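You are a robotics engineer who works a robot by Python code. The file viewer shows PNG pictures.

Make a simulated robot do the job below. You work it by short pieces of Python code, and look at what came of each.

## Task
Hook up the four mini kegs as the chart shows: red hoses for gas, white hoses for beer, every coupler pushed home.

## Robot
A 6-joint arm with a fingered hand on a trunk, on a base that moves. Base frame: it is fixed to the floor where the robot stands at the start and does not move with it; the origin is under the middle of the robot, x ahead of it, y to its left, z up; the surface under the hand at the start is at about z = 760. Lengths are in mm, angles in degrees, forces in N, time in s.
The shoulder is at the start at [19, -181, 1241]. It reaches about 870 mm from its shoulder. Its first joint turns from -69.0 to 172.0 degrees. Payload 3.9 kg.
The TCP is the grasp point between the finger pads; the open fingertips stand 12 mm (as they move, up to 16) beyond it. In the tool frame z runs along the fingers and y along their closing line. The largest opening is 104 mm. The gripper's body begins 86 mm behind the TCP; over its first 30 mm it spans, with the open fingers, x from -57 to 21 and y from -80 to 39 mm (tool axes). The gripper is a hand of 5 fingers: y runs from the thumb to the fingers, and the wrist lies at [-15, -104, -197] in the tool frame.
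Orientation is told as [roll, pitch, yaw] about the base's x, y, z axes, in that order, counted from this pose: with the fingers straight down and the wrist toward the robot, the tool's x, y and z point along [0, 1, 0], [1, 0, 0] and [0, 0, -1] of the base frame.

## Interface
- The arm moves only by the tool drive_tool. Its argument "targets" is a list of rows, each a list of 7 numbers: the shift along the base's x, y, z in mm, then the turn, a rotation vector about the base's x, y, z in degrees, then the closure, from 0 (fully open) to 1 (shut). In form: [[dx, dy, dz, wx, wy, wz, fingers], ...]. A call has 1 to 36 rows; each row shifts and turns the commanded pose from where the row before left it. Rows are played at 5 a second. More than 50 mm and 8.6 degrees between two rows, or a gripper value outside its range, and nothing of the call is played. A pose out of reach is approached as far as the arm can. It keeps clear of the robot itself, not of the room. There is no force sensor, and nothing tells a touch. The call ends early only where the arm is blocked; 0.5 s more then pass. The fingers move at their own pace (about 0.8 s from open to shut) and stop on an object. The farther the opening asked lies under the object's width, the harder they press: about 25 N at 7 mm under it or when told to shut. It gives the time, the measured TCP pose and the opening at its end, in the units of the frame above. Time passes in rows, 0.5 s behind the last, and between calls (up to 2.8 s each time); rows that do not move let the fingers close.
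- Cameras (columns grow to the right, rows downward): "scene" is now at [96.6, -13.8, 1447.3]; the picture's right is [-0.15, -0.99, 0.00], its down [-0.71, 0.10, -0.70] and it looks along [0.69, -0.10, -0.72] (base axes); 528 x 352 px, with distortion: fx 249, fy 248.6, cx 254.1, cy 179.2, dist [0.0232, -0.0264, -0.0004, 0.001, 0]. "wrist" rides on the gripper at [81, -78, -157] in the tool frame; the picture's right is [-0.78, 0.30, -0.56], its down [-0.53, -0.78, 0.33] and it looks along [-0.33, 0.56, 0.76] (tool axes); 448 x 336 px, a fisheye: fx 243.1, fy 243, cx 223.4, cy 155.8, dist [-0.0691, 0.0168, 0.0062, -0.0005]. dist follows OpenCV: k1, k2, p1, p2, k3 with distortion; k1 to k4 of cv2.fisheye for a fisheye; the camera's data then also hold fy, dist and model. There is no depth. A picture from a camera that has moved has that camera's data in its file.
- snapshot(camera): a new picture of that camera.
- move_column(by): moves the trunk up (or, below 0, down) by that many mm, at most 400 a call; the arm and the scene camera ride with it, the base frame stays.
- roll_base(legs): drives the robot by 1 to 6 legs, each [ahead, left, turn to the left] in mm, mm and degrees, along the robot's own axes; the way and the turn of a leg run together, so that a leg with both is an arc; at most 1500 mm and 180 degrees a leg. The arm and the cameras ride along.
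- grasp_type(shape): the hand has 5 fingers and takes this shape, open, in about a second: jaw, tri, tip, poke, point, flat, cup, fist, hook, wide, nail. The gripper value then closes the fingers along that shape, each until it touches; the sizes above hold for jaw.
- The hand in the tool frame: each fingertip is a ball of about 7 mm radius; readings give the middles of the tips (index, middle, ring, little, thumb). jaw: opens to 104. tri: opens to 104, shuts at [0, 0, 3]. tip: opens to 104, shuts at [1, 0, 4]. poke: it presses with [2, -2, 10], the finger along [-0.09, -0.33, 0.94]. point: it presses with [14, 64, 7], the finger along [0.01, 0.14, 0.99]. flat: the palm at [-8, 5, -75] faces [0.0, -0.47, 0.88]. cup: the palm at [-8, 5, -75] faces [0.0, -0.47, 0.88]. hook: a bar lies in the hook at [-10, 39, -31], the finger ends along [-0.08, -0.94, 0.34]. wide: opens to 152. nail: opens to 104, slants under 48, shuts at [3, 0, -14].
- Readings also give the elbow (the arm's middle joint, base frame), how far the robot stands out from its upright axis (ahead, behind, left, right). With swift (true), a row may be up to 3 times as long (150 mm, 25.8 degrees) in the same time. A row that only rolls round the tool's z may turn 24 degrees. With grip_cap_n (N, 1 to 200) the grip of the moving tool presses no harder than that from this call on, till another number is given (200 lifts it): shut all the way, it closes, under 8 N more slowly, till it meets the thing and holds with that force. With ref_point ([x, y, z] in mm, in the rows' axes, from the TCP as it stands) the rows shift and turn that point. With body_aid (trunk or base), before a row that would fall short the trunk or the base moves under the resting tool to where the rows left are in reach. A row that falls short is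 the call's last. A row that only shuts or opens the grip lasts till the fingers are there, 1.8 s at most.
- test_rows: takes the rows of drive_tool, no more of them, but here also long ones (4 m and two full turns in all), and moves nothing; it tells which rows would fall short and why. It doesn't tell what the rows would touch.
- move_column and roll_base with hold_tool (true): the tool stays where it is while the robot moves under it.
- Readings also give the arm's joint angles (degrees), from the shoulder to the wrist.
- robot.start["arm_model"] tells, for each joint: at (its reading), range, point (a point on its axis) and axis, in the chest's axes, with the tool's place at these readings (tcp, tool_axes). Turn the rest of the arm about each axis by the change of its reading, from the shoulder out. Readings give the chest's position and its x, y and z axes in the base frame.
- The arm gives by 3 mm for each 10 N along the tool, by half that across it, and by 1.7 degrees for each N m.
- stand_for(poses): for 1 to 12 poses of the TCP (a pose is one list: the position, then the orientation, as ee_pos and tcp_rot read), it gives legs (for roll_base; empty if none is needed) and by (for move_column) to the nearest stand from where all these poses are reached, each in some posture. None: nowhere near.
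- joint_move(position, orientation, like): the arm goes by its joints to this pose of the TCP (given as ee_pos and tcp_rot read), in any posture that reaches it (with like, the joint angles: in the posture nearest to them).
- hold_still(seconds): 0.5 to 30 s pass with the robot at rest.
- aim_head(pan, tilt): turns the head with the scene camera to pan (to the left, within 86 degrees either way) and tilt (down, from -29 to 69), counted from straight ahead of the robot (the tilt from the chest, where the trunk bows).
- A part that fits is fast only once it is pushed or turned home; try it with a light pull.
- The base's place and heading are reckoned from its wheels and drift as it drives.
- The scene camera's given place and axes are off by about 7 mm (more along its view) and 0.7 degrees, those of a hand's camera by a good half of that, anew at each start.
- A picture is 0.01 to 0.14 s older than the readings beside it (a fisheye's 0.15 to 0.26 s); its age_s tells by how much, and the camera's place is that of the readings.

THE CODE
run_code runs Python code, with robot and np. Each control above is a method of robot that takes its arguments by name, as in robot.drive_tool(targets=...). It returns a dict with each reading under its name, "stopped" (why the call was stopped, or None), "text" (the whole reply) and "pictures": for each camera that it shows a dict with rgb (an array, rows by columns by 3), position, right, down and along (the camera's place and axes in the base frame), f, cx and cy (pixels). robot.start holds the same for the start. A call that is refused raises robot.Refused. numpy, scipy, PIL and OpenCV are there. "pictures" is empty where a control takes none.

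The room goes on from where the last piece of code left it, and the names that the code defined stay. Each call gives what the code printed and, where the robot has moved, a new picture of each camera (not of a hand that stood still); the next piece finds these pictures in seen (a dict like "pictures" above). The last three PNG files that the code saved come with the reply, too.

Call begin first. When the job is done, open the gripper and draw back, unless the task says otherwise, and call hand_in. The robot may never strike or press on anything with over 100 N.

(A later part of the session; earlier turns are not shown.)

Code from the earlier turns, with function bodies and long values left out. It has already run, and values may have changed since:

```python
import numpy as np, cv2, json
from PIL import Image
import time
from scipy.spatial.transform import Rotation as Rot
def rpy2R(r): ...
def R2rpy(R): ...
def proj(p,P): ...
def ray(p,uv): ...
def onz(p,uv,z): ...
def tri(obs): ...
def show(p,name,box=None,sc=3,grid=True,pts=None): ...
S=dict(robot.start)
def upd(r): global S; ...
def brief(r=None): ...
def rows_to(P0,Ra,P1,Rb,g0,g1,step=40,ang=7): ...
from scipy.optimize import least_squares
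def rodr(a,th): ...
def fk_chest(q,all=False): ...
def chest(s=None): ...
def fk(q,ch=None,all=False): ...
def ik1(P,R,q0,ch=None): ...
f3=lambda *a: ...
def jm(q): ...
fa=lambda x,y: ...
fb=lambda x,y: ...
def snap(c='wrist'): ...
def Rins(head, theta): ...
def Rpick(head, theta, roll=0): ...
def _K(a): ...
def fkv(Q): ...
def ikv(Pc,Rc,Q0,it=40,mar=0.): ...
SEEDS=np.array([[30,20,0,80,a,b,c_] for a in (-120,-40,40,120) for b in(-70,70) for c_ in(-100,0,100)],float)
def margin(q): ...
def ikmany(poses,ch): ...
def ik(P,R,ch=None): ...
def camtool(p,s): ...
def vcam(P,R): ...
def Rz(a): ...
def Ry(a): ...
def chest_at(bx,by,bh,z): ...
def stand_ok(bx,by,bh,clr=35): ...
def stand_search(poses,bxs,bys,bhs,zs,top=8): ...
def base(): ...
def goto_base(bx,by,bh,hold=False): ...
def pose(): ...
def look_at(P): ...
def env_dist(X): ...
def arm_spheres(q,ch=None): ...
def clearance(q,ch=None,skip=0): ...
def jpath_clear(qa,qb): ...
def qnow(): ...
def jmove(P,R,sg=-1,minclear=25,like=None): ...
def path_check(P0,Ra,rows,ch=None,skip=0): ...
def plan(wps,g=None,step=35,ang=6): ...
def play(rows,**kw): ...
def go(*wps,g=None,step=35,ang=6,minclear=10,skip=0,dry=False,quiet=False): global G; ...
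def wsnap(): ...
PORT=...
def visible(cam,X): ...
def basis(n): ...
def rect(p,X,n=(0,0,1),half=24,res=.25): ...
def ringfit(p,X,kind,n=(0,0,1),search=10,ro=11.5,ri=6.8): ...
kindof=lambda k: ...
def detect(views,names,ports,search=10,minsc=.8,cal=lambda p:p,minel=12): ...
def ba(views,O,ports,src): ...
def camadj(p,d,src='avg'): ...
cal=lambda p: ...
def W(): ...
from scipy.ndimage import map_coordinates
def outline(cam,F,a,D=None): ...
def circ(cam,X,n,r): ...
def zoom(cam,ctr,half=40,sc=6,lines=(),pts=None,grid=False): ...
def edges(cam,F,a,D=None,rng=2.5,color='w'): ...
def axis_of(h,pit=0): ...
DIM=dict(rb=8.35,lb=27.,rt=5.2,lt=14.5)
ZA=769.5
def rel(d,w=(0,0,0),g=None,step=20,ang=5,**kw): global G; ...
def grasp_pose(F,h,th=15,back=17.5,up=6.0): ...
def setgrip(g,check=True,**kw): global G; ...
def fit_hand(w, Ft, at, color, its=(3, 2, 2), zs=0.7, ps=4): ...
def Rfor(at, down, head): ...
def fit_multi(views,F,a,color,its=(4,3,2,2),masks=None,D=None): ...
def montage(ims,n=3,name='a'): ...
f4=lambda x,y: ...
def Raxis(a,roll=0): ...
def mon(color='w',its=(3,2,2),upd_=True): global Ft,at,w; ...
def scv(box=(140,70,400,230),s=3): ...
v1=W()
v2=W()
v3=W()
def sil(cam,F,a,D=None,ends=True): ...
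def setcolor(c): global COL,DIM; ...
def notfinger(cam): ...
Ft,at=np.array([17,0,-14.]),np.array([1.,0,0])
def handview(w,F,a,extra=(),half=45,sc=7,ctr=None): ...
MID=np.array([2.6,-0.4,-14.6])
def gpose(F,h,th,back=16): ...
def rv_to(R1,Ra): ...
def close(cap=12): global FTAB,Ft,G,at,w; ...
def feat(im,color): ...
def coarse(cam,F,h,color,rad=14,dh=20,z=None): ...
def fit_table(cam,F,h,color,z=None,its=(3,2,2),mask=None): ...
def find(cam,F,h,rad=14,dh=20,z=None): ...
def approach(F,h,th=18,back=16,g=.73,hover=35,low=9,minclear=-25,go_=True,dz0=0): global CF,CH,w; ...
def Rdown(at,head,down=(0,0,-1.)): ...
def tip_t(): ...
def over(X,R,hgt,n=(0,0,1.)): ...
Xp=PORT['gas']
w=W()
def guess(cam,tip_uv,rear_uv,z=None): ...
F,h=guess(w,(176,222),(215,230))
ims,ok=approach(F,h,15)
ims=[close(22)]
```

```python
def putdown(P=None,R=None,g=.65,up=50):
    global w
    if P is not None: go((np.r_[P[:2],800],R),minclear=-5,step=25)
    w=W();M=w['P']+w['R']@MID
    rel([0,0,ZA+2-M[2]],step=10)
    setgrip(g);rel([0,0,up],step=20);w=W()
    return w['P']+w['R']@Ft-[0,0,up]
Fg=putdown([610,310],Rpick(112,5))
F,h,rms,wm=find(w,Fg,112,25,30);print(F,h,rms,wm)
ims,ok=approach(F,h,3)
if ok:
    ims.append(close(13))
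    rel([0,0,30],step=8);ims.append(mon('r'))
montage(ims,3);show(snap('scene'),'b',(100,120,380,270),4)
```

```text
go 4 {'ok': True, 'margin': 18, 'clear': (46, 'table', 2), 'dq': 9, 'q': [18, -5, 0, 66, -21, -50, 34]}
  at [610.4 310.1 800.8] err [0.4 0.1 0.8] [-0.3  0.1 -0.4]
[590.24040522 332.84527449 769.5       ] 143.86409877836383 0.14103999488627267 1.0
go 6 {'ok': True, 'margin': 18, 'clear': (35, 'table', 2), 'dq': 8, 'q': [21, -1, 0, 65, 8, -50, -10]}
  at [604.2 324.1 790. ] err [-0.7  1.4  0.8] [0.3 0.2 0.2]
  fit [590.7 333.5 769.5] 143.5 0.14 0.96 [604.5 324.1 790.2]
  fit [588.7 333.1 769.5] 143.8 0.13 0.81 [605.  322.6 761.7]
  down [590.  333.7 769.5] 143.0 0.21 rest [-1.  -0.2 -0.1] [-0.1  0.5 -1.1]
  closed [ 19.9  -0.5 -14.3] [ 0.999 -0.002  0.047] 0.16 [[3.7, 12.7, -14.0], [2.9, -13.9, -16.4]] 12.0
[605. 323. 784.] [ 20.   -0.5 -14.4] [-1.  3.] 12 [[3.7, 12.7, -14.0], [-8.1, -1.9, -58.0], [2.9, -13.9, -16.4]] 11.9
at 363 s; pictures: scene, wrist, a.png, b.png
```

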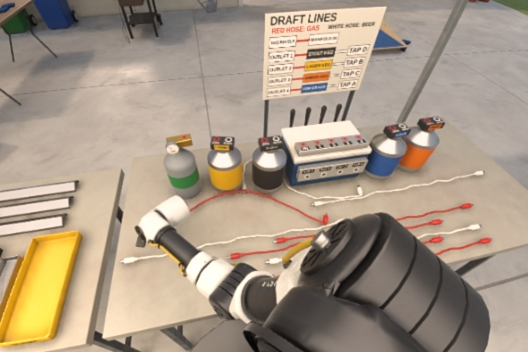

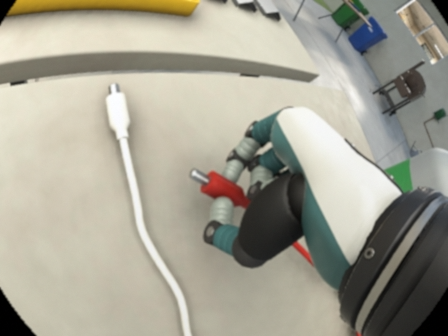

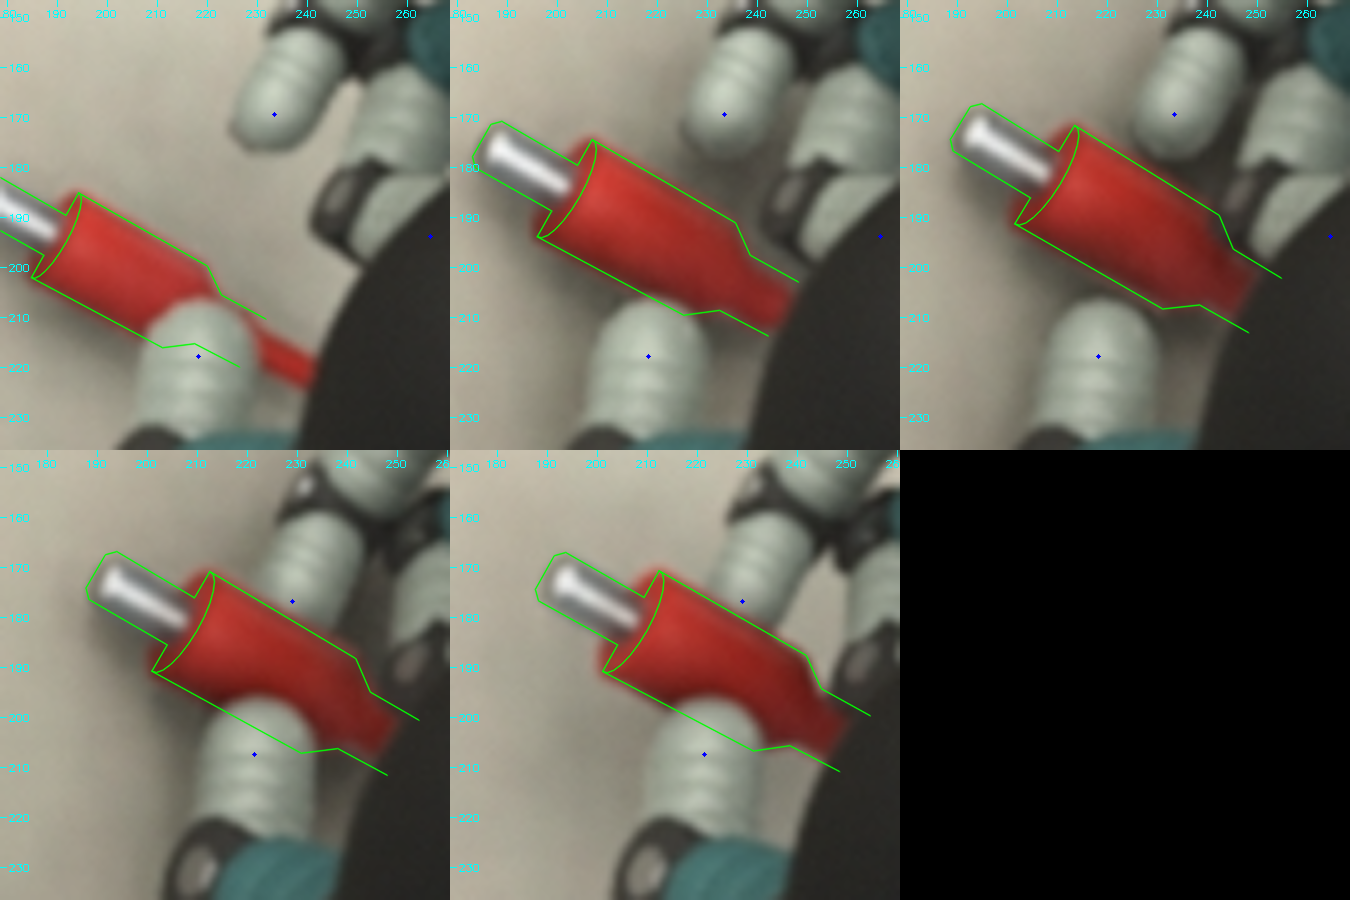

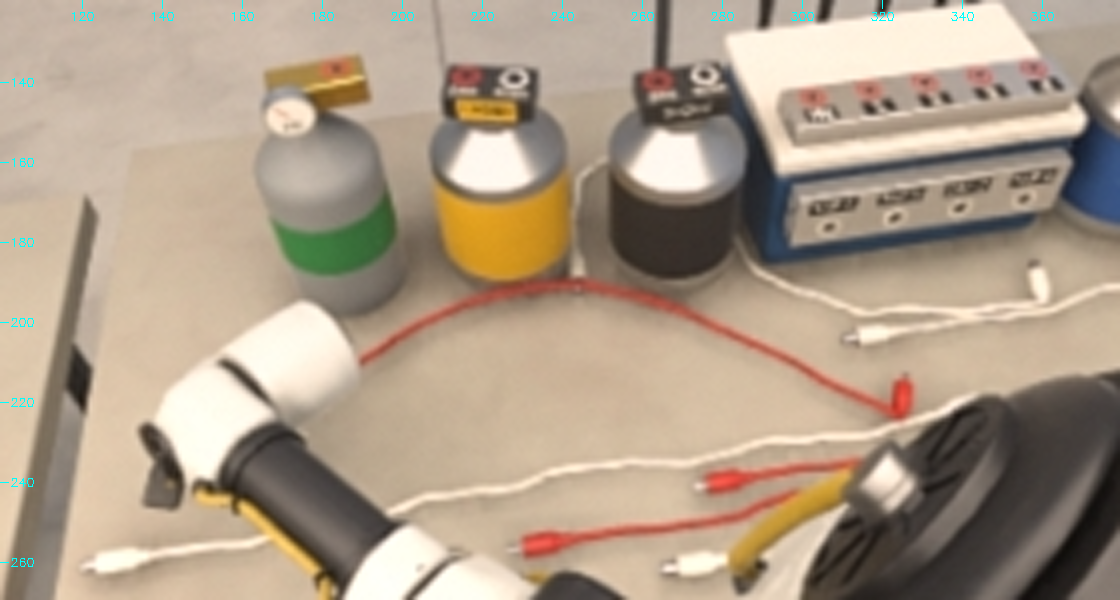

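```python
Rb=Rdown(at,10)
wp=[([620,230,880],Rpick(115,3,-20)),([660,200,950],Rpick(105,3,-60)),([700,190,1020],Rot.from_rotvec(.5*Rot.from_matrix(Rb@Rpick(105,3,-60).T).as_rotvec()).as_matrix()@Rpick(105,3,-60)),([740,190,1070],Rb),(over(Xp,Rb,40),Rb)]
for i in range(1,6): go(*wp[:i],dry=True,skip=3)
```

```text
go 6 {'ok': True, 'margin': 23, 'clear': (50, 'table', 5), 'dq': 8, 'q': [-1, 0, 0, 95, -24, -41, 32]}
go 13 {'ok': True, 'margin': 23, 'clear': (50, 'table', 5), 'dq': 21, 'q': [-6, 12, 0, 81, -116, -35, 132]}
go 21 {'ok': True, 'margin': 23, 'clear': (50, 'table', 5), 'dq': 21, 'q': [-6, 27, 0, 89, -116, -19, 99]}
go 29 {'ok': True, 'margin': 23, 'clear': (50, 'table', 5), 'dq': 21, 'q': [-2, 39, 0, 91, -104, 1, 55]}
go 33 {'ok': False, 'at': array([ 767.,  197., 1076.]), 'q': array([   3.,   43.,    0.,   90., -139.,    6.,   94.]), 'e': np.float64(3.8653009663471747)}
at 363 s; pictures: none, as the robot has not moved
```

```python
def qual(q):
    q=np.atleast_2d(q);return np.minimum.reduce([margin(q)+5,np.abs(q[:,5]),q[:,3]-20,(88-q[:,1])*.9])
def dense(poses,step=40,ang=10):
    out=[poses[0]]
    for (P0,Ra),(P1,Rb) in zip(poses[:-1],poses[1:]):
        P0=np.array(P0,float);P1=np.array(P1,float);rv=Rot.from_matrix(Rb@Ra.T).as_rotvec()
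        n=int(max(1,np.ceil(np.linalg.norm(P1-P0)/step),np.ceil(np.degrees(np.linalg.norm(rv))/ang)))
        out+=[(P0+(P1-P0)*t,Rot.from_rotvec(rv*t).as_matrix()@Ra) for t in np.arange(1,n+1)/n]
    return out
def path_stands(poses,bxs,bys,bhs,zs,top=6,sg=None,stands=None):
    # follow the whole path from every stand and every start posture
    ps=dense(poses);st=stands or [(bx,by,bh,z) for bx in bxs for by in bys for bh in bhs for z in zs if stand_ok(bx,by,bh)]
    chs=[chest_at(*s) for s in st];cs=np.array([c for c,C in chs]);Cs=np.array([C for c,C in chs])
    seeds=SEEDS if sg is None else SEEDS[np.sign(SEEDS[:,5])==sg];n=len(seeds)
    idx=np.repeat(np.arange(len(st)),n);Q=np.tile(seeds,(len(st),1))
    loc=lambda P,R,idx:(np.einsum('nji,nj->ni',Cs[idx],np.array(P,float)-cs[idx]),Cs[idx].transpose(0,2,1)@R)
    Q,e=ikv(*loc(*ps[0],idx),Q);ok=e<1
    key={};[key.setdefault((i,)+tuple(np.round(q/8).astype(int)),k) for k,(i,q) in enumerate(zip(idx,Q)) if ok[k]]
    sel=np.array(list(key.values()),int)
    if not len(sel): print('start unreachable');return []
    Q=Q[sel];idx=idx[sel];Q0=Q.copy();sc=qual(Q)
    for j,(P,R) in enumerate(ps[1:]):
        Qn,e=ikv(*loc(P,R,idx),Q,it=10);ok=(e<2)&(np.abs(Qn-Q).max(1)<35)
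        sc=np.minimum(sc,qual(Qn));Q=Qn[ok];idx=idx[ok];Q0=Q0[ok];sc=sc[ok]
        if not len(Q): print('all fail at',np.round(P),j,len(ps));return []
    res=[];seen_=set()
    for k in np.argsort(-sc):
        kk=(idx[k],np.sign(Q0[k][5]))
        if kk in seen_: continue
        seen_.add(kk);res.append((round(sc[k]),st[idx[k]],Q0[k].round().astype(int).tolist(),Q[k].round().astype(int).tolist()))
    for r in res[:top]: print(r)
    return res
P,R=pose();b=base()
path=[(P,R)]+wp+[(over(Xp,Rb,-14),Rb)]
r=path_stands(path,[b[0]],[b[1]],[b[2]],[1340,1280,1220,1160,1100,1040],sg=-1)
r=path_stands(path,[20,70,110],[60,150,250],[15,30,45,60],[1280,1200,1120],sg=-1)
```

```text
(24, (np.float64(73.7), np.float64(62.9), np.float64(46.0), 1160), [25, -1, 0, 98, 6, -83, -6], [25, 35, 0, 101, 27, -33, -78])
(20, (np.float64(73.7), np.float64(62.9), np.float64(46.0), 1220), [22, -1, 0, 90, 6, -72, -7], [21, 31, 0, 95, 28, -25, -83])
(18, (np.float64(73.7), np.float64(62.9), np.float64(46.0), 1100), [30, -1, 0, 105, 6, -94, -4], [32, 38, 0, 105, 28, -41, -75])
(14, (np.float64(73.7), np.float64(62.9), np.float64(46.0), 1040), [37, -1, 0, 109, 6, -104, -3], [40, 39, 0, 107, 31, -49, -75])
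(1, (np.float64(73.7), np.float64(62.9), np.float64(46.0), 1340), [22, -1, 0, 64, 9, -49, -10], [20, 25, 0, 61, -45, 14, -20])
(29, (20, 60, 45, 1120), [35, 4, 0, 92, 11, -86, -6], [39, 34, 0, 90, 37, -37, -90])
(22, (70, 60, 45, 1200), [24, -2, 0, 91, 6, -75, -7], [25, 30, 0, 96, 29, -29, -85])
(22, (20, 150, 30, 1120), [36, -6, 0, 91, 11, -89, -18], [48, 22, 0, 85, 49, -44, -109])
(21, (70, 60, 45, 1120), [30, -2, 0, 101, 5, -90, -6], [32, 34, 0, 102, 28, -39, -80])
(19, (20, 60, 45, 1200), [30, 3, 0, 81, 11, -72, -8], [33, 31, 0, 84, 41, -27, -98])
(17, (20, 250, 15, 1200), [33, -10, 0, 78, 14, -80, -34], [52, 14, 0, 65, 70, -46, -139])
at 363 s; pictures: none, as the robot has not moved
```

```python
rel([0,-20,40])
upd(robot.move_column(by=-180,hold_tool=True));print(S['text'])
look_at([780,100,900])
for i in range(1,6): go(*wp[:i],dry=True,skip=3)
```

```text
clock: 367.5
ee_pos: [604.6, 303.1, 824.9]
tcp_rot: [2.7, -0.4, 54.1]
finger_gap: 11.4
shape: nail
fingertips: [[3.2, 12.5, -14.4], [-8.1, -1.9, -58.0], [-25.4, -4.0, -66.0], [-36.9, -4.9, -69.9], [3.6, -14.4, -14.7]]
joint angles: [26.5, 1.0, 0.0, 108.6, 7.7, -92.4, -4.1]
elbow: [341.4, 60.7, 861.5]
trunk travel left (down, up): [-265.0, 192.0]
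robot x, y, heading: [73.7, 62.9, 46.0]
stands out: [598.0, 311.0, 296.0, 287.0]
chest position: [76.3, 54.1, 1161.0]
chest axes: [[0.6899, 0.7171, -0.0991], [-0.7205, 0.6935, 0.0021], [0.0702, 0.07, 0.9951]]
head pan, tilt: [-50.7, 48.0]
go 6 {'ok': True, 'margin': 19, 'clear': (40, 'table', 19), 'dq': 5, 'q': [13, -2, 0, 125, -17, -77, 16]}
go 13 {'ok': True, 'margin': 18, 'clear': (27, 'table', 24), 'dq': 17, 'q': [-1, 7, 0, 116, -65, -33, 66]}
go 21 {'ok': True, 'margin': 18, 'clear': (26, 'table', 24), 'dq': 17, 'q': [4, 24, 0, 124, -30, -32, 5]}
go 29 {'ok': True, 'margin': 18, 'clear': (26, 'table', 24), 'dq': 17, 'q': [9, 46, 0, 126, 7, -39, -47]}
go 33 {'ok': True, 'margin': 18, 'clear': (26, 'table', 24), 'dq': 17, 'q': [31, 38, 0, 105, 27, -40, -74]}
at 369 s; pictures: scene, wrist
```

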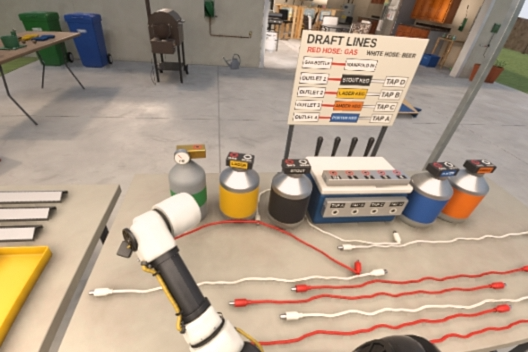

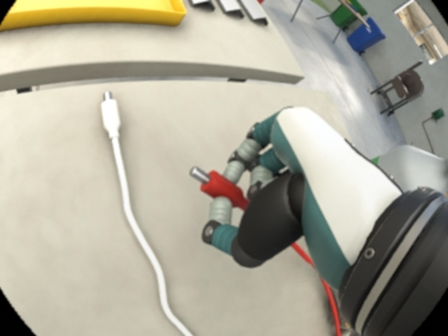

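```python
def chest_at(bx,by,bh,z):
    zz=[1000,1161,1241,1343]
    return np.array([bx,by,0])+Rz(bh)@np.array([np.interp(z,zz,[30,-4.5,-20,-31]),-6,0])+[0,0,z],Rz(bh)@Ry(np.interp(z,zz,[13,5.7,2.05,0]))
ims=[];sc=[]
for x in wp[:4]:
    go(x,step=14,ang=4,quiet=True);ims.append(mon('r'));sc.append(scv((120,70,400,290),2))
montage(ims,2);montage(sc,2,'b')
```

```text
[621. 229. 881.] [ 19.8   0.2 -14.4] [1.  2.3] 12 [[3.2, 12.5, -14.4], [-8.1, -1.9, -58.0], [3.4, -13.9, -15.3]] 11.4
[660. 201. 949.] [ 19.8   0.7 -14.6] [2.9 1.8] 12 [[3.2, 12.5, -14.4], [-8.1, -1.9, -58.0], [3.4, -13.9, -15.3]] 11.3
[ 700.  191. 1020.] [ 19.6   0.  -14.7] [1.7 2.7] 12 [[3.2, 12.5, -14.4], [-8.1, -1.9, -58.0], [2.7, -13.7, -15.5]] 11.5
[ 740.  189. 1070.] [ 19.5   1.1 -14.7] [ 5.2 -0.3] 11 [[3.2, 12.5, -14.4], [-8.1, -1.9, -58.0], [2.9, -13.6, -14.4]] 11.4
at 382 s; pictures: scene, wrist, a.png, b.png
```

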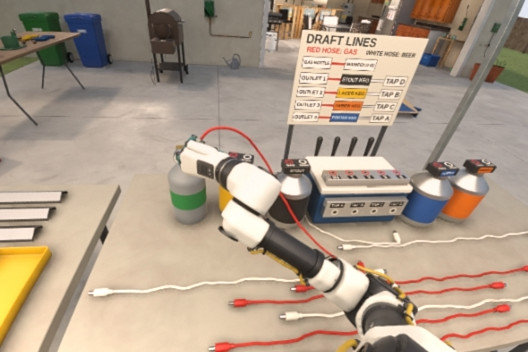

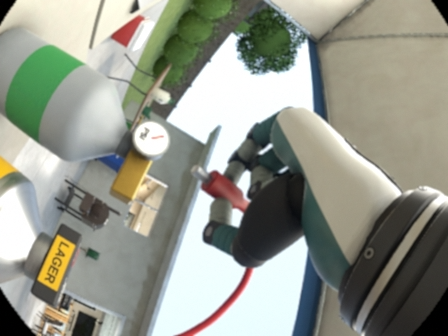

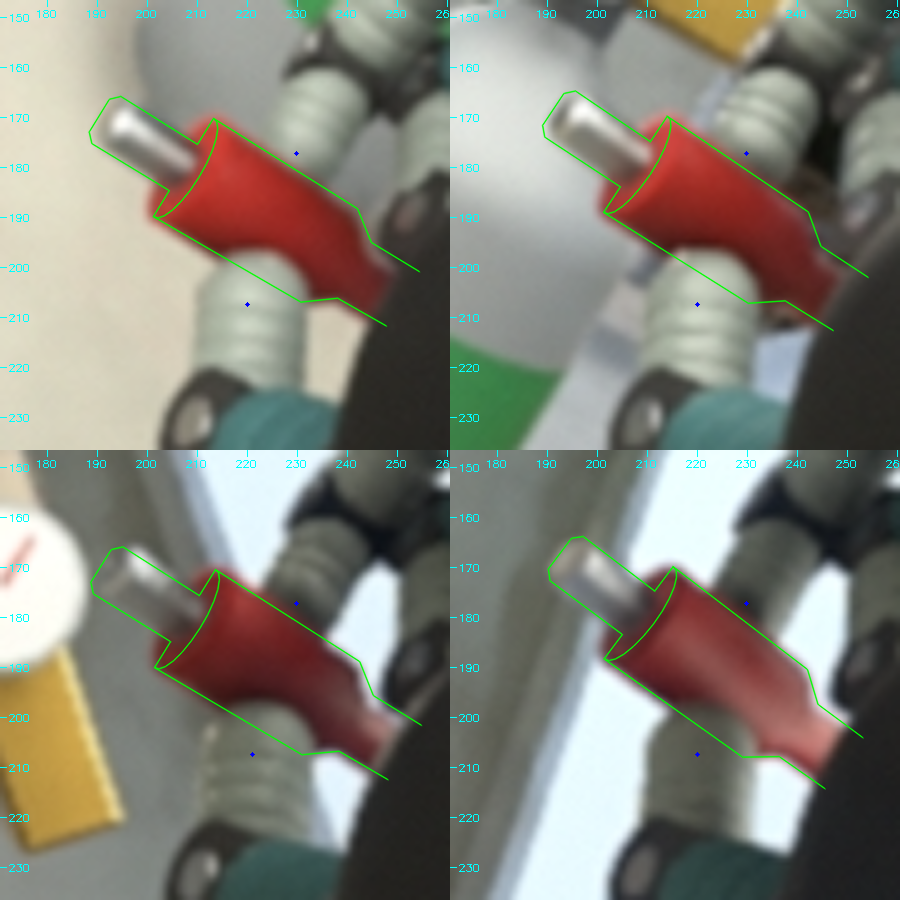

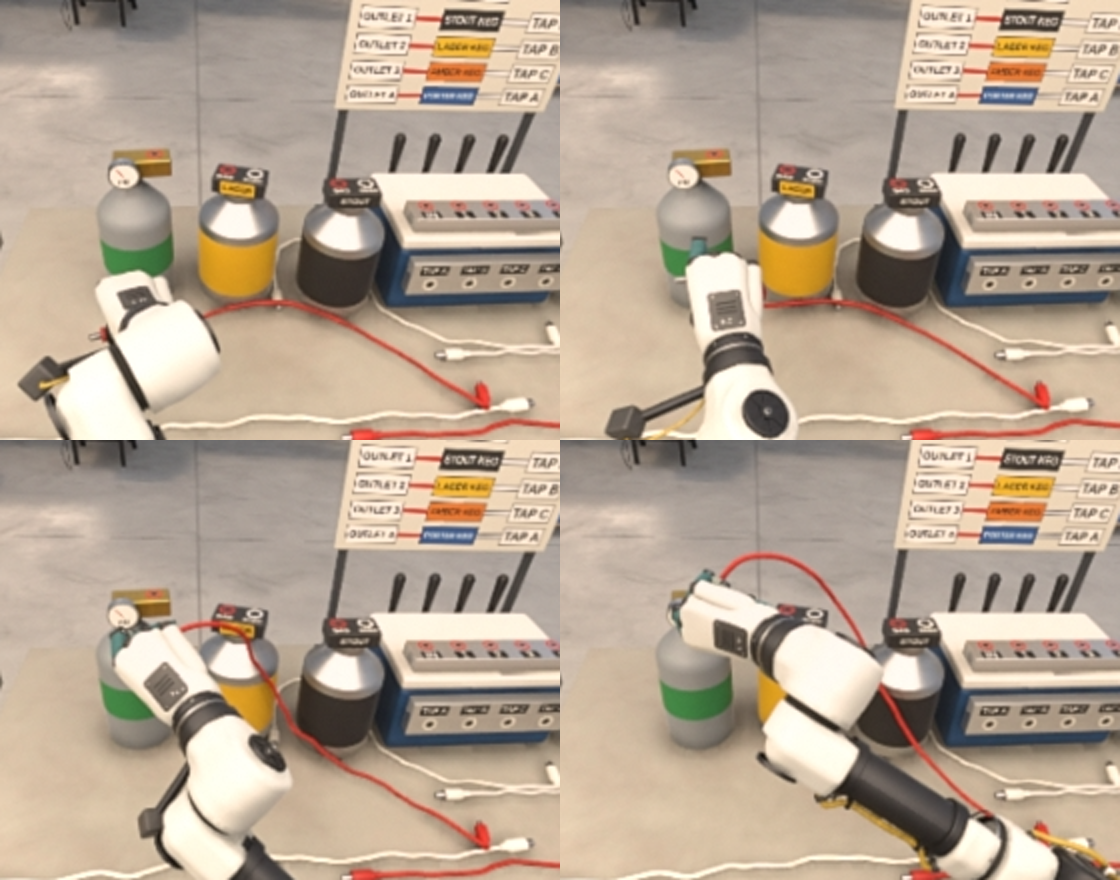

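```python
LOG=[]
def W():
    upd(robot.hold_still(seconds=0.5));p=cal(wsnap());LOG.append(p);return p
def patch_rays(cam,ctr,half,ss=3):
    u0,v0=np.round(ctr).astype(int)-half;n=2*half
    g=(np.arange(n*ss)+.5)/ss-.5;U,V=np.meshgrid(u0+g,v0+g)
    return ray(cam,np.c_[U.ravel(),V.ravel()]),(u0,v0,n,ss)
def render(cam,rays,geo,F,a,D):
    # returns anti-aliased label maps and the angle round the axis
    u0,v0,n,ss=geo;o=cam['position']-F;oa=o@a;op=o-oa*a;dist=np.linalg.norm(op);e1=op/dist;e2=np.cross(a,e1)
    da=rays@a;d1=rays@e1;d2=rays@e2;dn=np.hypot(d1,d2)
    tc=-dist*d1/dn**2;lat=dist*d2/dn   # signed lateral miss distance
    px=np.linalg.norm(o)/cam['f']/ss;sm=lambda x:np.clip(x/px+.5,0,1)
    def cyl(r):
        hh=np.sqrt(np.maximum(r*r-lat**2,0))/dn
        return sm(r-np.abs(lat)),oa+(tc-hh)*da,oa+(tc+hh)*da
    ib,sb0,sb1=cyl(D['rb']);it,st0,st1=cyl(D['rt']);ie,se0,se1=cyl(D['rt']-1.)
    side=ib*sm(-sb0);face=ib*sm(sb0)*sm(-sb1)
    tip=it*sm(st0)*np.maximum(sm(D['lt']-1-np.minimum(st0,st1)),ie*sm(D['lt']-np.minimum(se0,se1)))*(1-side)
    end=tip*sm(st0-(D['lt']-1))
    face=face*(1-tip)
    return dict(side=side,face=face,tip=tip-end,end=end,lb=np.clip(lat/D['rb'],-1,1),lt=np.clip(lat/D['rt'],-1,1),sb=sb0,st=st0,lat=lat)
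def down(x,geo,sig):
    u0,v0,n,ss=geo;im=cv2.GaussianBlur(x.reshape(n*ss,n*ss).astype(np.float32),(0,0),sig*ss)
    return im[ss//2::ss,ss//2::ss]
def synth_fit(cam,F,a,D=None,sig=.95,prior=None,gam=1.6,ret=False,fixtilt=None):
    D=D or DIM;ctr=proj(cam,F+a*2)[0];half=24;rays,geo=patch_rays(cam,ctr,half);u0,v0,n,ss=geo
    I=(cam['rgb'][v0:v0+n,u0:u0+n].astype(float)/255)**gam
    los=F-cam['position'];los/=np.linalg.norm(los);el=np.cross(los,a);el/=np.linalg.norm(el);ea=np.cross(el,los);et=np.cross(el,a)
    if et@los>0: et=-et
    def pose_(x):
        aa=a+el*np.radians(x[2])+et*np.radians(x[3]);return F+ea*x[0]+el*x[1],aa/np.linalg.norm(aa)
    x=np.zeros(4);U,V=np.meshgrid(np.arange(n)/n-.5,np.arange(n)/n-.5)
    for rep in range(2):
        m=render(cam,rays,geo,*pose_(x),D);fg=(m['side']*(m['sb']>-7)+m['face']+m['tip']+m['end']).reshape(n*ss,n*ss)[1::3,1::3]>.5
        reg=cv2.dilate(fg.astype(np.uint8),cv2.getStructuringElement(cv2.MORPH_ELLIPSE,(7,7)))>0
        reg&=(m['sb'].reshape(n*ss,n*ss)[1::3,1::3]>-7)
        uv=np.c_[(U.ravel()+.5)*n+u0,(V.ravel()+.5)*n+v0];reg&=notfinger(cam)(uv).reshape(n,n)>0
        ring=reg&~(cv2.dilate(fg.astype(np.uint8),np.ones((3,3),np.uint8))>0)
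        # smooth background from the rim of the region
        wgt=cv2.GaussianBlur(ring.astype(np.float32),(0,0),2.)+1e-9
        bg=np.stack([cv2.GaussianBlur((I[...,c]*ring).astype(np.float32),(0,0),2.)/wgt for c in range(3)],-1)
        def model(x):
            m=render(cam,rays,geo,*pose_(x),D);B=[]
            hat=lambda t,k:[np.maximum(0,1-np.abs(t-c)*(k-1)/2) for c in np.linspace(-1,1,k)]
            B+=[m['side']*h_ for h_ in hat(m['lb'],5)]+[m['face']]+[m['tip']*h_ for h_ in hat(m['lt'],4)]+[m['end'],m['tip']*np.clip(1-m['st']/6,0,1)]
            B=np.stack([down(b,geo,sig) for b in B],-1);al=down(m['side']+m['face']+m['tip']+m['end'],geo,sig)
            A=B[reg];Y=(I-bg*(1-al[...,None]))[reg]
            c=np.linalg.solve(A.T@A+.02*np.eye(A.shape[1]),A.T@Y)
            return (A@c-Y),B@c+bg*(1-al[...,None])
        sc=max(I[fg].mean(),.1)*.12
        f=lambda x:np.r_[model(x)[0].ravel()/sc,x[3]/3,x[2]/3,0 if fixtilt is None else (x[3]-fixtilt)*100]
        o=least_squares(f,x,diff_step=None,x_scale=[.2,.2,1,1],jac=lambda x:np.stack([(f(x+d)-f(x-d))/(2*d.max()) for d in np.diag([.1,.1,.5,.7])],1),max_nfev=12,loss='soft_l1');x=o.x
    Fo,ao=pose_(x);tilt=np.degrees(np.arcsin(-ao@los))
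    if ret:
        M=np.clip(model(x)[1],0,1)**(1/gam)*255;M[~reg]=(I[~reg]**(1/gam)*255)*.5
        pic=np.hstack([cv2.resize(z.astype(np.uint8),None,fx=6,fy=6,interpolation=cv2.INTER_CUBIC) for z in (I**(1/gam)*255,M)])
        return Fo,ao,tilt,x,pic,o.cost
    return Fo,ao,tilt,x
pics=[];t=time.time()
for p in (v1,v2,v3):
    F0,h0,_,_=fit_table(p,[609.3,89.5],95.7,'r',mask=notfinger(p))
    r=synth_fit(p,F0,axis_of(h0),ret=True);print(round(r[2],1),r[3].round(2),r[5]);pics.append(r[4])
r=synth_fit(w,w['P']+w['R']@Ft,w['R']@at,ret=True);print(round(r[2],1),r[3].round(2),r[5],w['R'].T@r[1]);pics.append(r[4])
print(time.time()-t);montage(pics,2)
```

```text
11.3 [1.05 0.31 0.88 1.13] 65.74300894263871
1.0 [ 0.49 -0.43  0.04 -7.64] 185.21697329070417
22.4 [ 0.81  0.26 -0.01 -0.13] 306.6981575689614
21.9 [ 0.02 -0.2   1.05  3.95] 1751.0051340210046 [ 0.99466874  0.07150636 -0.07430302]
5.280035495758057
at 382 s; pictures: a.png
```

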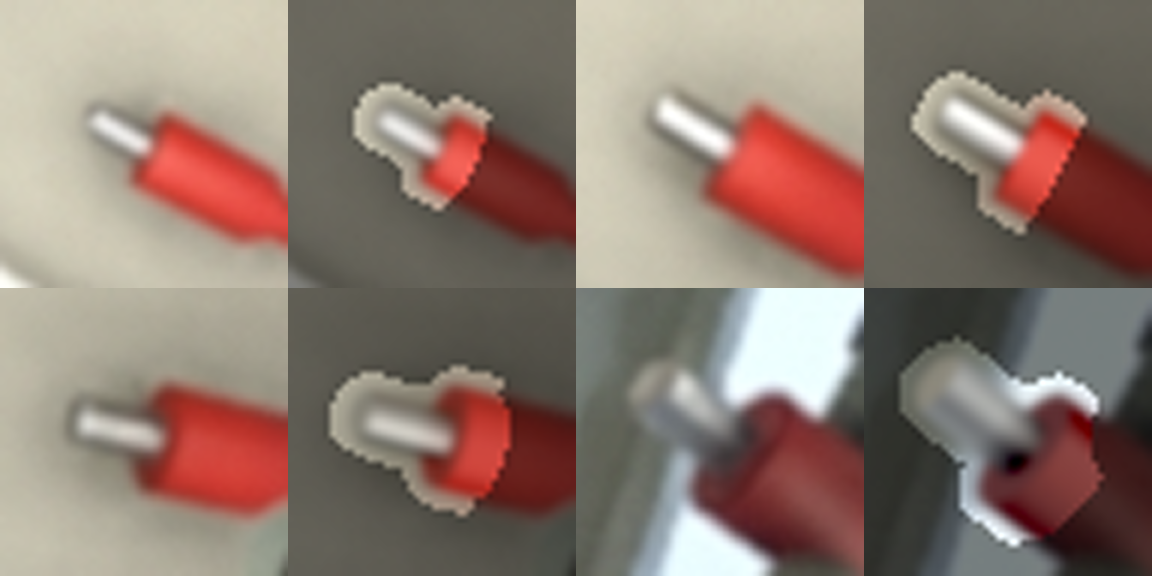

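```python
PIN=np.array([3.1,-0.4,-14.7])
def inhand(w,a_t,back,pic=False):
    # refine by synthesis; the axis runs through the pinch point
    r=synth_fit(w,w['P']+w['R']@Ft,w['R']@a_t,ret=True)
    a=w['R'].T@r[1];F=w['R'].T@(r[0]-w['P']);c=w['R'].T@(w['position']-w['P'])
    d=F-c;d/=np.linalg.norm(d)
    s=np.linalg.lstsq(np.c_[d,-a],PIN-c,rcond=None)[0]
    F2=c+d*s[0]
    print('   synth',F2.round(1),a.round(3),'tilt',round(r[2],1),'back',round(s[1],1),'off',(F2-a*s[1]-PIN).round(1),round(r[5]))
    return F2,a,r[4]
Ft,at,pic=inhand(w,at,17)
Rb=Rdown(at,10)
go(([780,205,1130],Rb),(over(Xp,Rb,95),Rb),step=14,ang=4)
ims=[mon('r')];Ft,at,pic=inhand(w,at,17)
uv,sc,Wp=ringfit(w,Xp,'r');print(uv,sc,(Wp-Xp).round(1),proj(w,Xp))
ims.append(zoom(w,uv,45,5,[circ(w,Xp,(0,0,1),11.5)]))
montage(ims,2);Image.fromarray(pic).save('c.png');show(snap('scene'),'b',(130,70,330,220),6)
```

```text
synth [ 19.9   0.4 -15.7] [ 0.995  0.072 -0.074] tilt 21.9 back 16.9 off [ 0.1 -0.4  0.3] 1751
go 12 {'ok': True, 'margin': 18, 'clear': (85, 'gas', 0), 'dq': 5, 'q': [37, 38, 0, 106, 28, -44, -83]}
  at [ 846.7  219.9 1150.7] err [0.1 1.9 1.7] [-0.4 -0.1  0.1]
[ 847.  221. 1150.] [ 18.8  -1.9 -15.6] [-5.3 -2.7] 10 [[4.5, 12.1, -13.5], [-8.1, -1.9, -58.0], [2.2, -13.5, -15.0]] 11.6
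   synth [ 19.2  -1.6 -14. ] [ 0.998 -0.055  0.032] tilt 20.5 back 16.2 off [-0.  -0.3  0.2] 1061
[87.52734749 79.06742915] 0.798170268535614 [0.4 2.  0. ] [[85.85666446 80.12679223]]
at 386 s; pictures: scene, wrist, a.png, c.png, b.png
```

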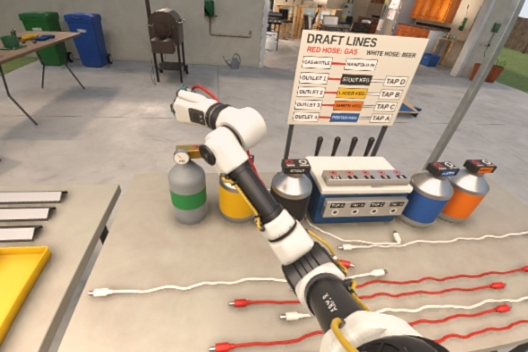

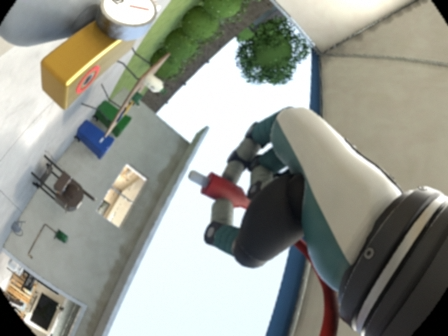

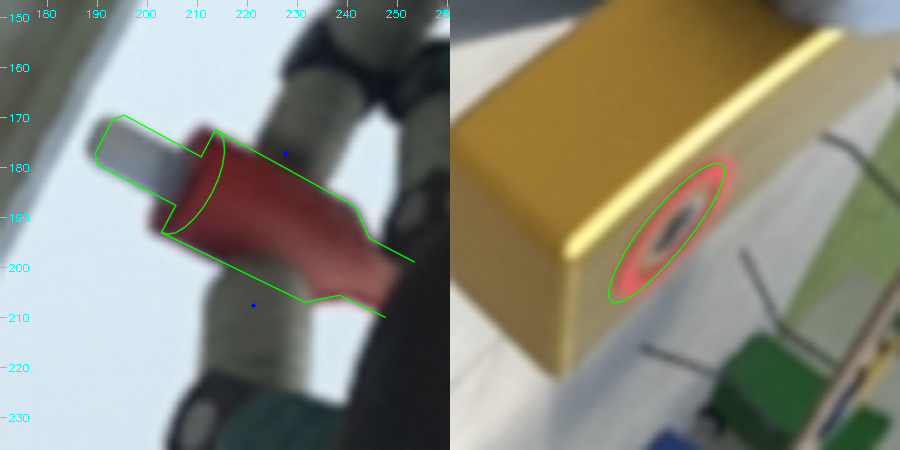

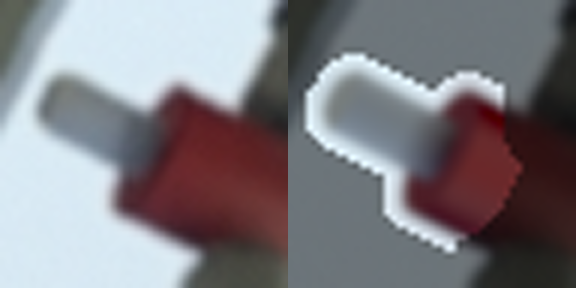

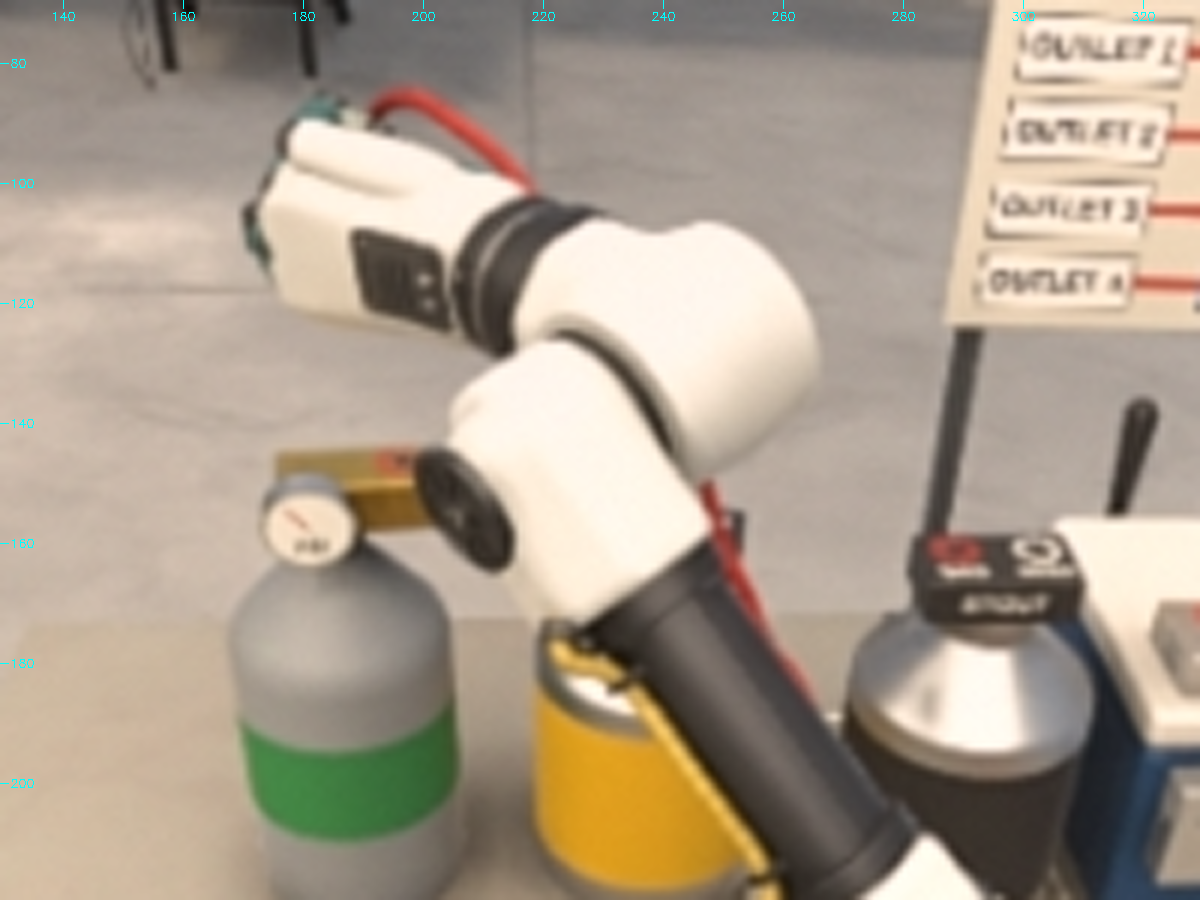

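```python
def tilt_to(cam,F,a,dt):
    los=F-cam['position'];los/=np.linalg.norm(los);el=np.cross(los,a);el/=np.linalg.norm(el)
    R=rodr(el,np.radians(dt));a2=R@a
    if (a2-a)@los*dt>0: a2=R.T@a
    return a2
def scan(cam,F,a,dts,**kw):
    out=[]
    for dt in dts:
        r=synth_fit(cam,F,tilt_to(cam,F,a,dt),ret=True,fixtilt=0,**kw);out.append((round(r[2]),round(r[5]),r))
    print([(o[0],o[1]) for o in out]);return min(out,key=lambda o:o[1])[2]
pics=[]
r=scan(w,w['P']+w['R']@Ft,w['R']@at,range(-20,9,4));pics.append(r[4])
r=scan(LOG[0] if len(LOG)>1 else w,w['P']+w['R']@Ft,w['R']@at,range(-20,9,4),sig=.75,gam=1.);pics.append(r[4])
for p in (v2,v3):
    F0,h0,_,_=fit_table(p,[609.3,89.5],95.7,'r',mask=notfinger(p));print('true',np.degrees(np.arcsin(axis_of(h0)@(p['position']-F0)/np.linalg.norm(p['position']-F0))))
    r=scan(p,F0,axis_of(h0),range(-12,13,4),sig=.75,gam=1.);pics.append(r[4])
montage(pics,2)
```

```text
[(1, 1324), (4, 1194), (8, 1150), (12, 1254), (16, 1172), (20, 1084), (24, 1301), (24, 1702)]
[(0, 557), (4, 481), (8, 409), (12, 437), (16, 371), (20, 365), (24, 521), (28, 791)]
true 8.612238108438431
[(-3, 109), (1, 87), (5, 89), (9, 88), (13, 100), (17, 125), (21, 150)]
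true 22.507156918807887
[(11, 214), (15, 173), (19, 149), (23, 145), (27, 176), (31, 230), (35, 296)]
at 386 s; pictures: a.png
```

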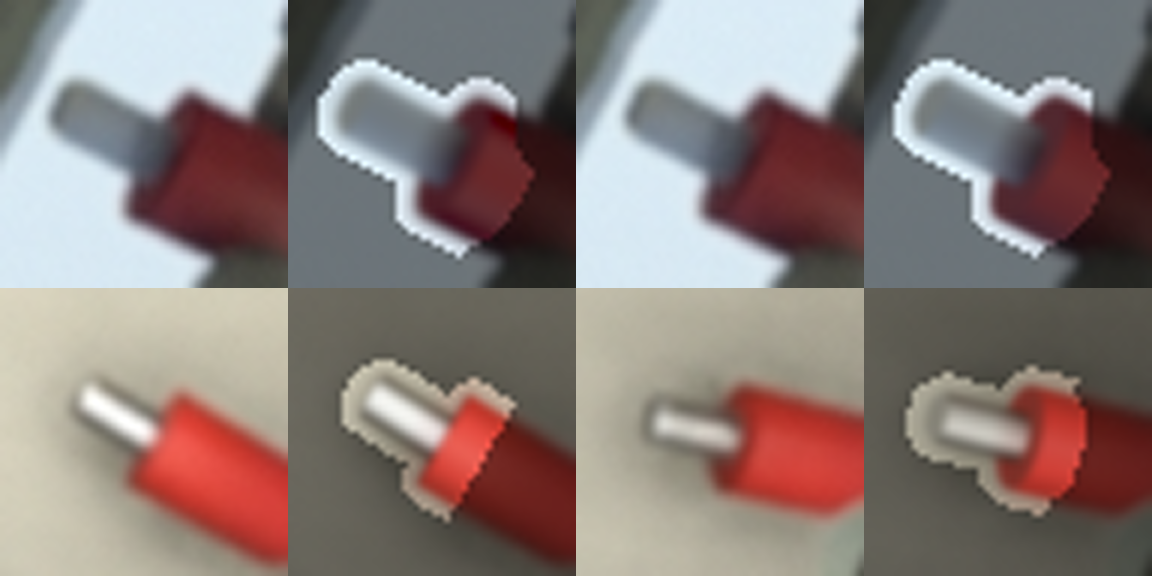

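```python
def fit_pin(w,back0,yaw0,pit0,sy=2.5,sp=8,sb=3,its=(4,3,2,2),color=None):
    # coupler axis runs through the pinch point; unknown: slide, yaw, pitch, small offset
    color=color or COL;m=notfinger(w);x0=np.array([back0,yaw0,pit0,0.]);x=x0.copy()
    def toT(x):
        a=axis_of(x[1],x[2]);return PIN+a*x[0]+np.array([0,x[3],0]),a
    toW=lambda x:(w['P']+w['R']@toT(x)[0],w['R']@toT(x)[1])
    for rng in its:
        e=edges(w,*toW(x),rng=rng,color=color);wt=e[2]*np.where(e[3]=='e',.4,1)*m(e[0])
        def f(x):
            r=((proj(w,sil(w,*toW(x))[0])-e[0])*e[1]).sum(1)*wt
            return np.r_[r,.3*(x-x0)/[sb,sy,sp,.8]]
        o=least_squares(f,x,loss='soft_l1',f_scale=.4);x=o.x
    return toT(x)+(x,float(wt.sum()),float(np.sqrt((o.fun[:-4]**2).sum()/max((wt**2).sum(),1e-6))))
HX=np.array([16.5,0,3,0]);YAW0=0
def mon(color=None,upd_=True,extra=None,**kw):
    global Ft,at,w,HX
    w=W();r=fit_pin(w,HX[0],YAW0,HX[2],**kw)
    tipuv=proj(w,w['P']+w['R']@(r[0]+r[1]*14.5))[0]
    print(w['P'].round(1),'back,yaw,pitch,dy',r[2].round(1),'n',round(r[3]),'rms',round(r[4],2),'tip px',tipuv.round(1),[S['fingertips'][j] for j in (0,4)],S['finger_gap'])
    if upd_: Ft,at,HX=r[:3]
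    return handview(w,w['P']+w['R']@r[0],w['R']@r[1],extra(w) if extra else (),sc=5)
YAW0=1
Xp=PORT['gas']+[0.4,1.5,0]
ex=lambda w:[circ(w,Xp,(0,0,1),11.5),circ(w,Xp,(0,0,1),4.2)]
ims=[mon(extra=ex)]
for hgt in (40,12):
    Rb=Rdown(at,10);rel(over(Xp,Rb,hgt)-w['P'],rv_to(Rb,w['R']),step=12);ims.append(mon(extra=ex))
montage(ims,3)
```

```text
[ 846.8  220.5 1150.1] back,yaw,pitch,dy [16.   1.4 12.1 -0.2] n 12 rms 0.16 tip px [188.4 173.1] [[4.5, 12.1, -13.5], [2.2, -13.5, -15.0]] 11.5
[ 848.6  220.1 1087.9] back,yaw,pitch,dy [16.4  1.7  7.4 -0.1] n 10 rms 0.11 tip px [189.  171.3] [[4.5, 12.1, -13.5], [2.2, -13.5, -15.0]] 11.5
[ 848.   218.5 1062. ] back,yaw,pitch,dy [ 17.    3.1 -21.   -2. ] n 8 rms 0.54 tip px [200.2 167.4] [[4.5, 12.1, -13.5], [4.2, -14.1, -16.6]] 11.5
at 392 s; pictures: scene, wrist, a.png
```

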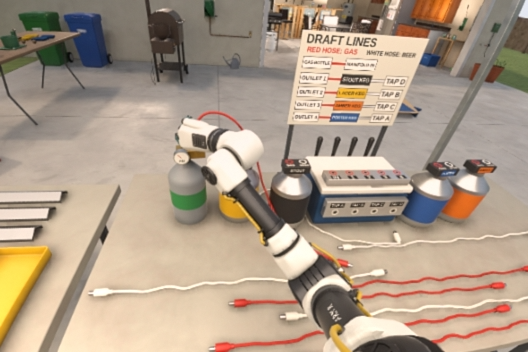

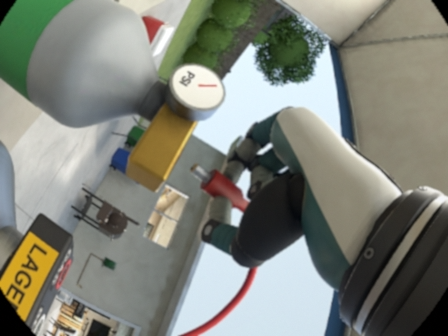

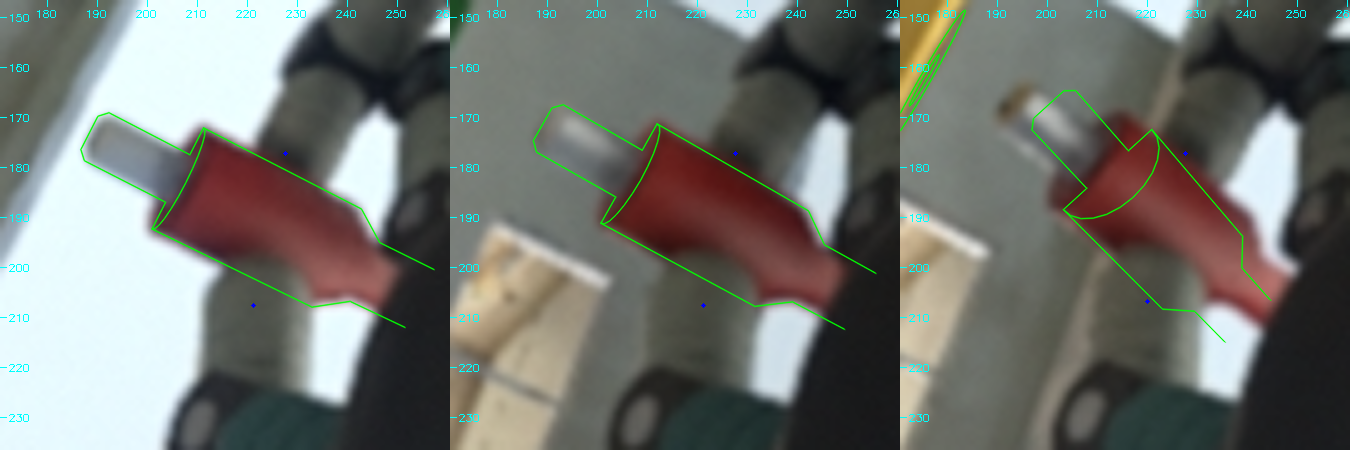

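```python
def grid_pin(w,back0,yaw0,pit0,color=None,pr=22,br=4):
    color=color or COL;m=notfinger(w);im=w['rgb'].astype(np.float32)
    fi=(im[...,0]-(im[...,1]+im[...,2])/2)/(im.mean(2)+25)*100 if color=='r' else None
    best=(-1e9,)
    for b in np.arange(back0-br,back0+br+.1,1):
        for p in np.arange(pit0-pr,pit0+pr+.1,2):
            a=axis_of(yaw0,p);F=PIN+a*b;Pn,N,T=sil(w,w['P']+w['R']@F,w['R']@a)
            uv=proj(w,Pn);d=proj(w,Pn+N*.5)-uv;d/=np.linalg.norm(d,axis=1)[:,None]
            o=uv+1.2*d;i=uv-1.2*d;k=m(uv)
            if color=='r': s=map_coordinates(fi,[i[:,1],i[:,0]],order=1)-map_coordinates(fi,[o[:,1],o[:,0]],order=1)
            else: s=np.sqrt(np.sqrt(sum((map_coordinates(im[...,c],[i[:,1],i[:,0]],order=1)-map_coordinates(im[...,c],[o[:,1],o[:,0]],order=1))**2 for c in range(3))))
            sc=(s*k).sum()/max(k.sum(),8)
            if sc>best[0]: best=(sc,b,p)
    return best[1],best[2]
def edges(cam,F,a,D=None,rng=2.5,color='w',polar=True):
    Pn,N,T=sil(cam,F,a,D);uv=proj(cam,Pn);d=proj(cam,Pn+N*.5)-uv;d/=np.linalg.norm(d,axis=1)[:,None]
    ts=np.arange(-rng-.75,rng+.76,.125);XY=uv[:,None]+ts[None,:,None]*d[:,None]
    im=cam['rgb'].astype(np.float32);x0,y0=np.maximum(XY.reshape(-1,2).min(0).astype(int)-5,0);x1,y1=XY.reshape(-1,2).max(0).astype(int)+6
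    sub=im[y0:max(y1,y0+2),x0:max(x1,x0+2)]
    if sub.size==0: return uv,d,np.zeros(len(uv)),T
    I=np.stack([map_coordinates(sub[...,c],[XY[...,1]-y0,XY[...,0]-x0],order=3,mode='nearest') for c in range(3)],-1)
    g=I[:,12:]-I[:,:-12];tt=ts[6:-6];out=[];w=[]
    for i in range(len(uv)):
        if color=='r': s=-(g[i,:,0]-g[i,:,1])*1.5
        elif not polar: s=np.sqrt((g[i]**2).mean(1))
        elif T[i] in 'bf': s=-(g[i].mean(1))
        else: s=g[i].mean(1)
        s=s*np.exp(-.5*(tt/(1.5*rng))**2)
        k=np.argmax(s);out.append(uv[i]+tt[k]*d[i]);w.append(0 if k in(0,len(s)-1) else np.clip(s[k]/20,0,1))
    return np.array(out),d,np.array(w),T
def fit_pin(w,back0,yaw0,pit0,sy=1.5,sp=10,sb=3,its=(2,1.5,1.5),color=None,grid=True,pr=22,br=4):
    color=color or COL;m=notfinger(w)
    if grid: back0,pit0=grid_pin(w,back0,yaw0,pit0,color,pr,br)
    x0=np.array([back0,yaw0,pit0,DY0]);x=x0.copy()
    def toT(x):
        a=axis_of(x[1],x[2]);return PIN+a*x[0]+np.array([0,x[3],0]),a
    toW=lambda x:(w['P']+w['R']@toT(x)[0],w['R']@toT(x)[1])
    for rng in its:
        e=edges(w,*toW(x),rng=rng,color=color,polar=False);wt=e[2]*np.where(e[3]=='e',.4,1)*m(e[0])
        def f(x):
            r=((proj(w,sil(w,*toW(x))[0])-e[0])*e[1]).sum(1)*wt
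            return np.r_[r,.3*(x-x0)/[sb,sy,sp,.4]]
        o=least_squares(f,x,loss='soft_l1',f_scale=.4);x=o.x
    return toT(x)+(x,float(wt.sum()),float(np.sqrt((o.fun[:-4]**2).sum()/max((wt**2).sum(),1e-6))))
DY0=0
for p in LOG:
    print(fit_pin(p,16.5,1,3)[2:])
HX=np.array([16.5,0,3,0]);ims=[mon(extra=ex)];montage(ims,1)
```

```text
(array([15.96502475,  1.2621597 , 13.56484248,  0.13146455]), 12.0, 0.11035998958126629)
(array([16.04134457,  1.54529556, 13.49884971, -0.09328108]), 12.0, 0.12193264443813194)
(array([16.19812422,  1.0795265 ,  6.40539017, -0.05296535]), 11.0, 0.10238168142056453)
(array([13.33593947,  1.65059168, -5.48775753,  0.19165482]), 8.81604166527622, 0.33096723902739456)
[ 848.   218.5 1062.1] back,yaw,pitch,dy [13.3  1.6 -5.2 -0. ] n 7 rms 0.36 tip px [196.7 171. ] [[4.5, 12.1, -13.5], [4.2, -14.1, -16.6]] 11.5
at 393 s; pictures: scene, wrist, a.png
```

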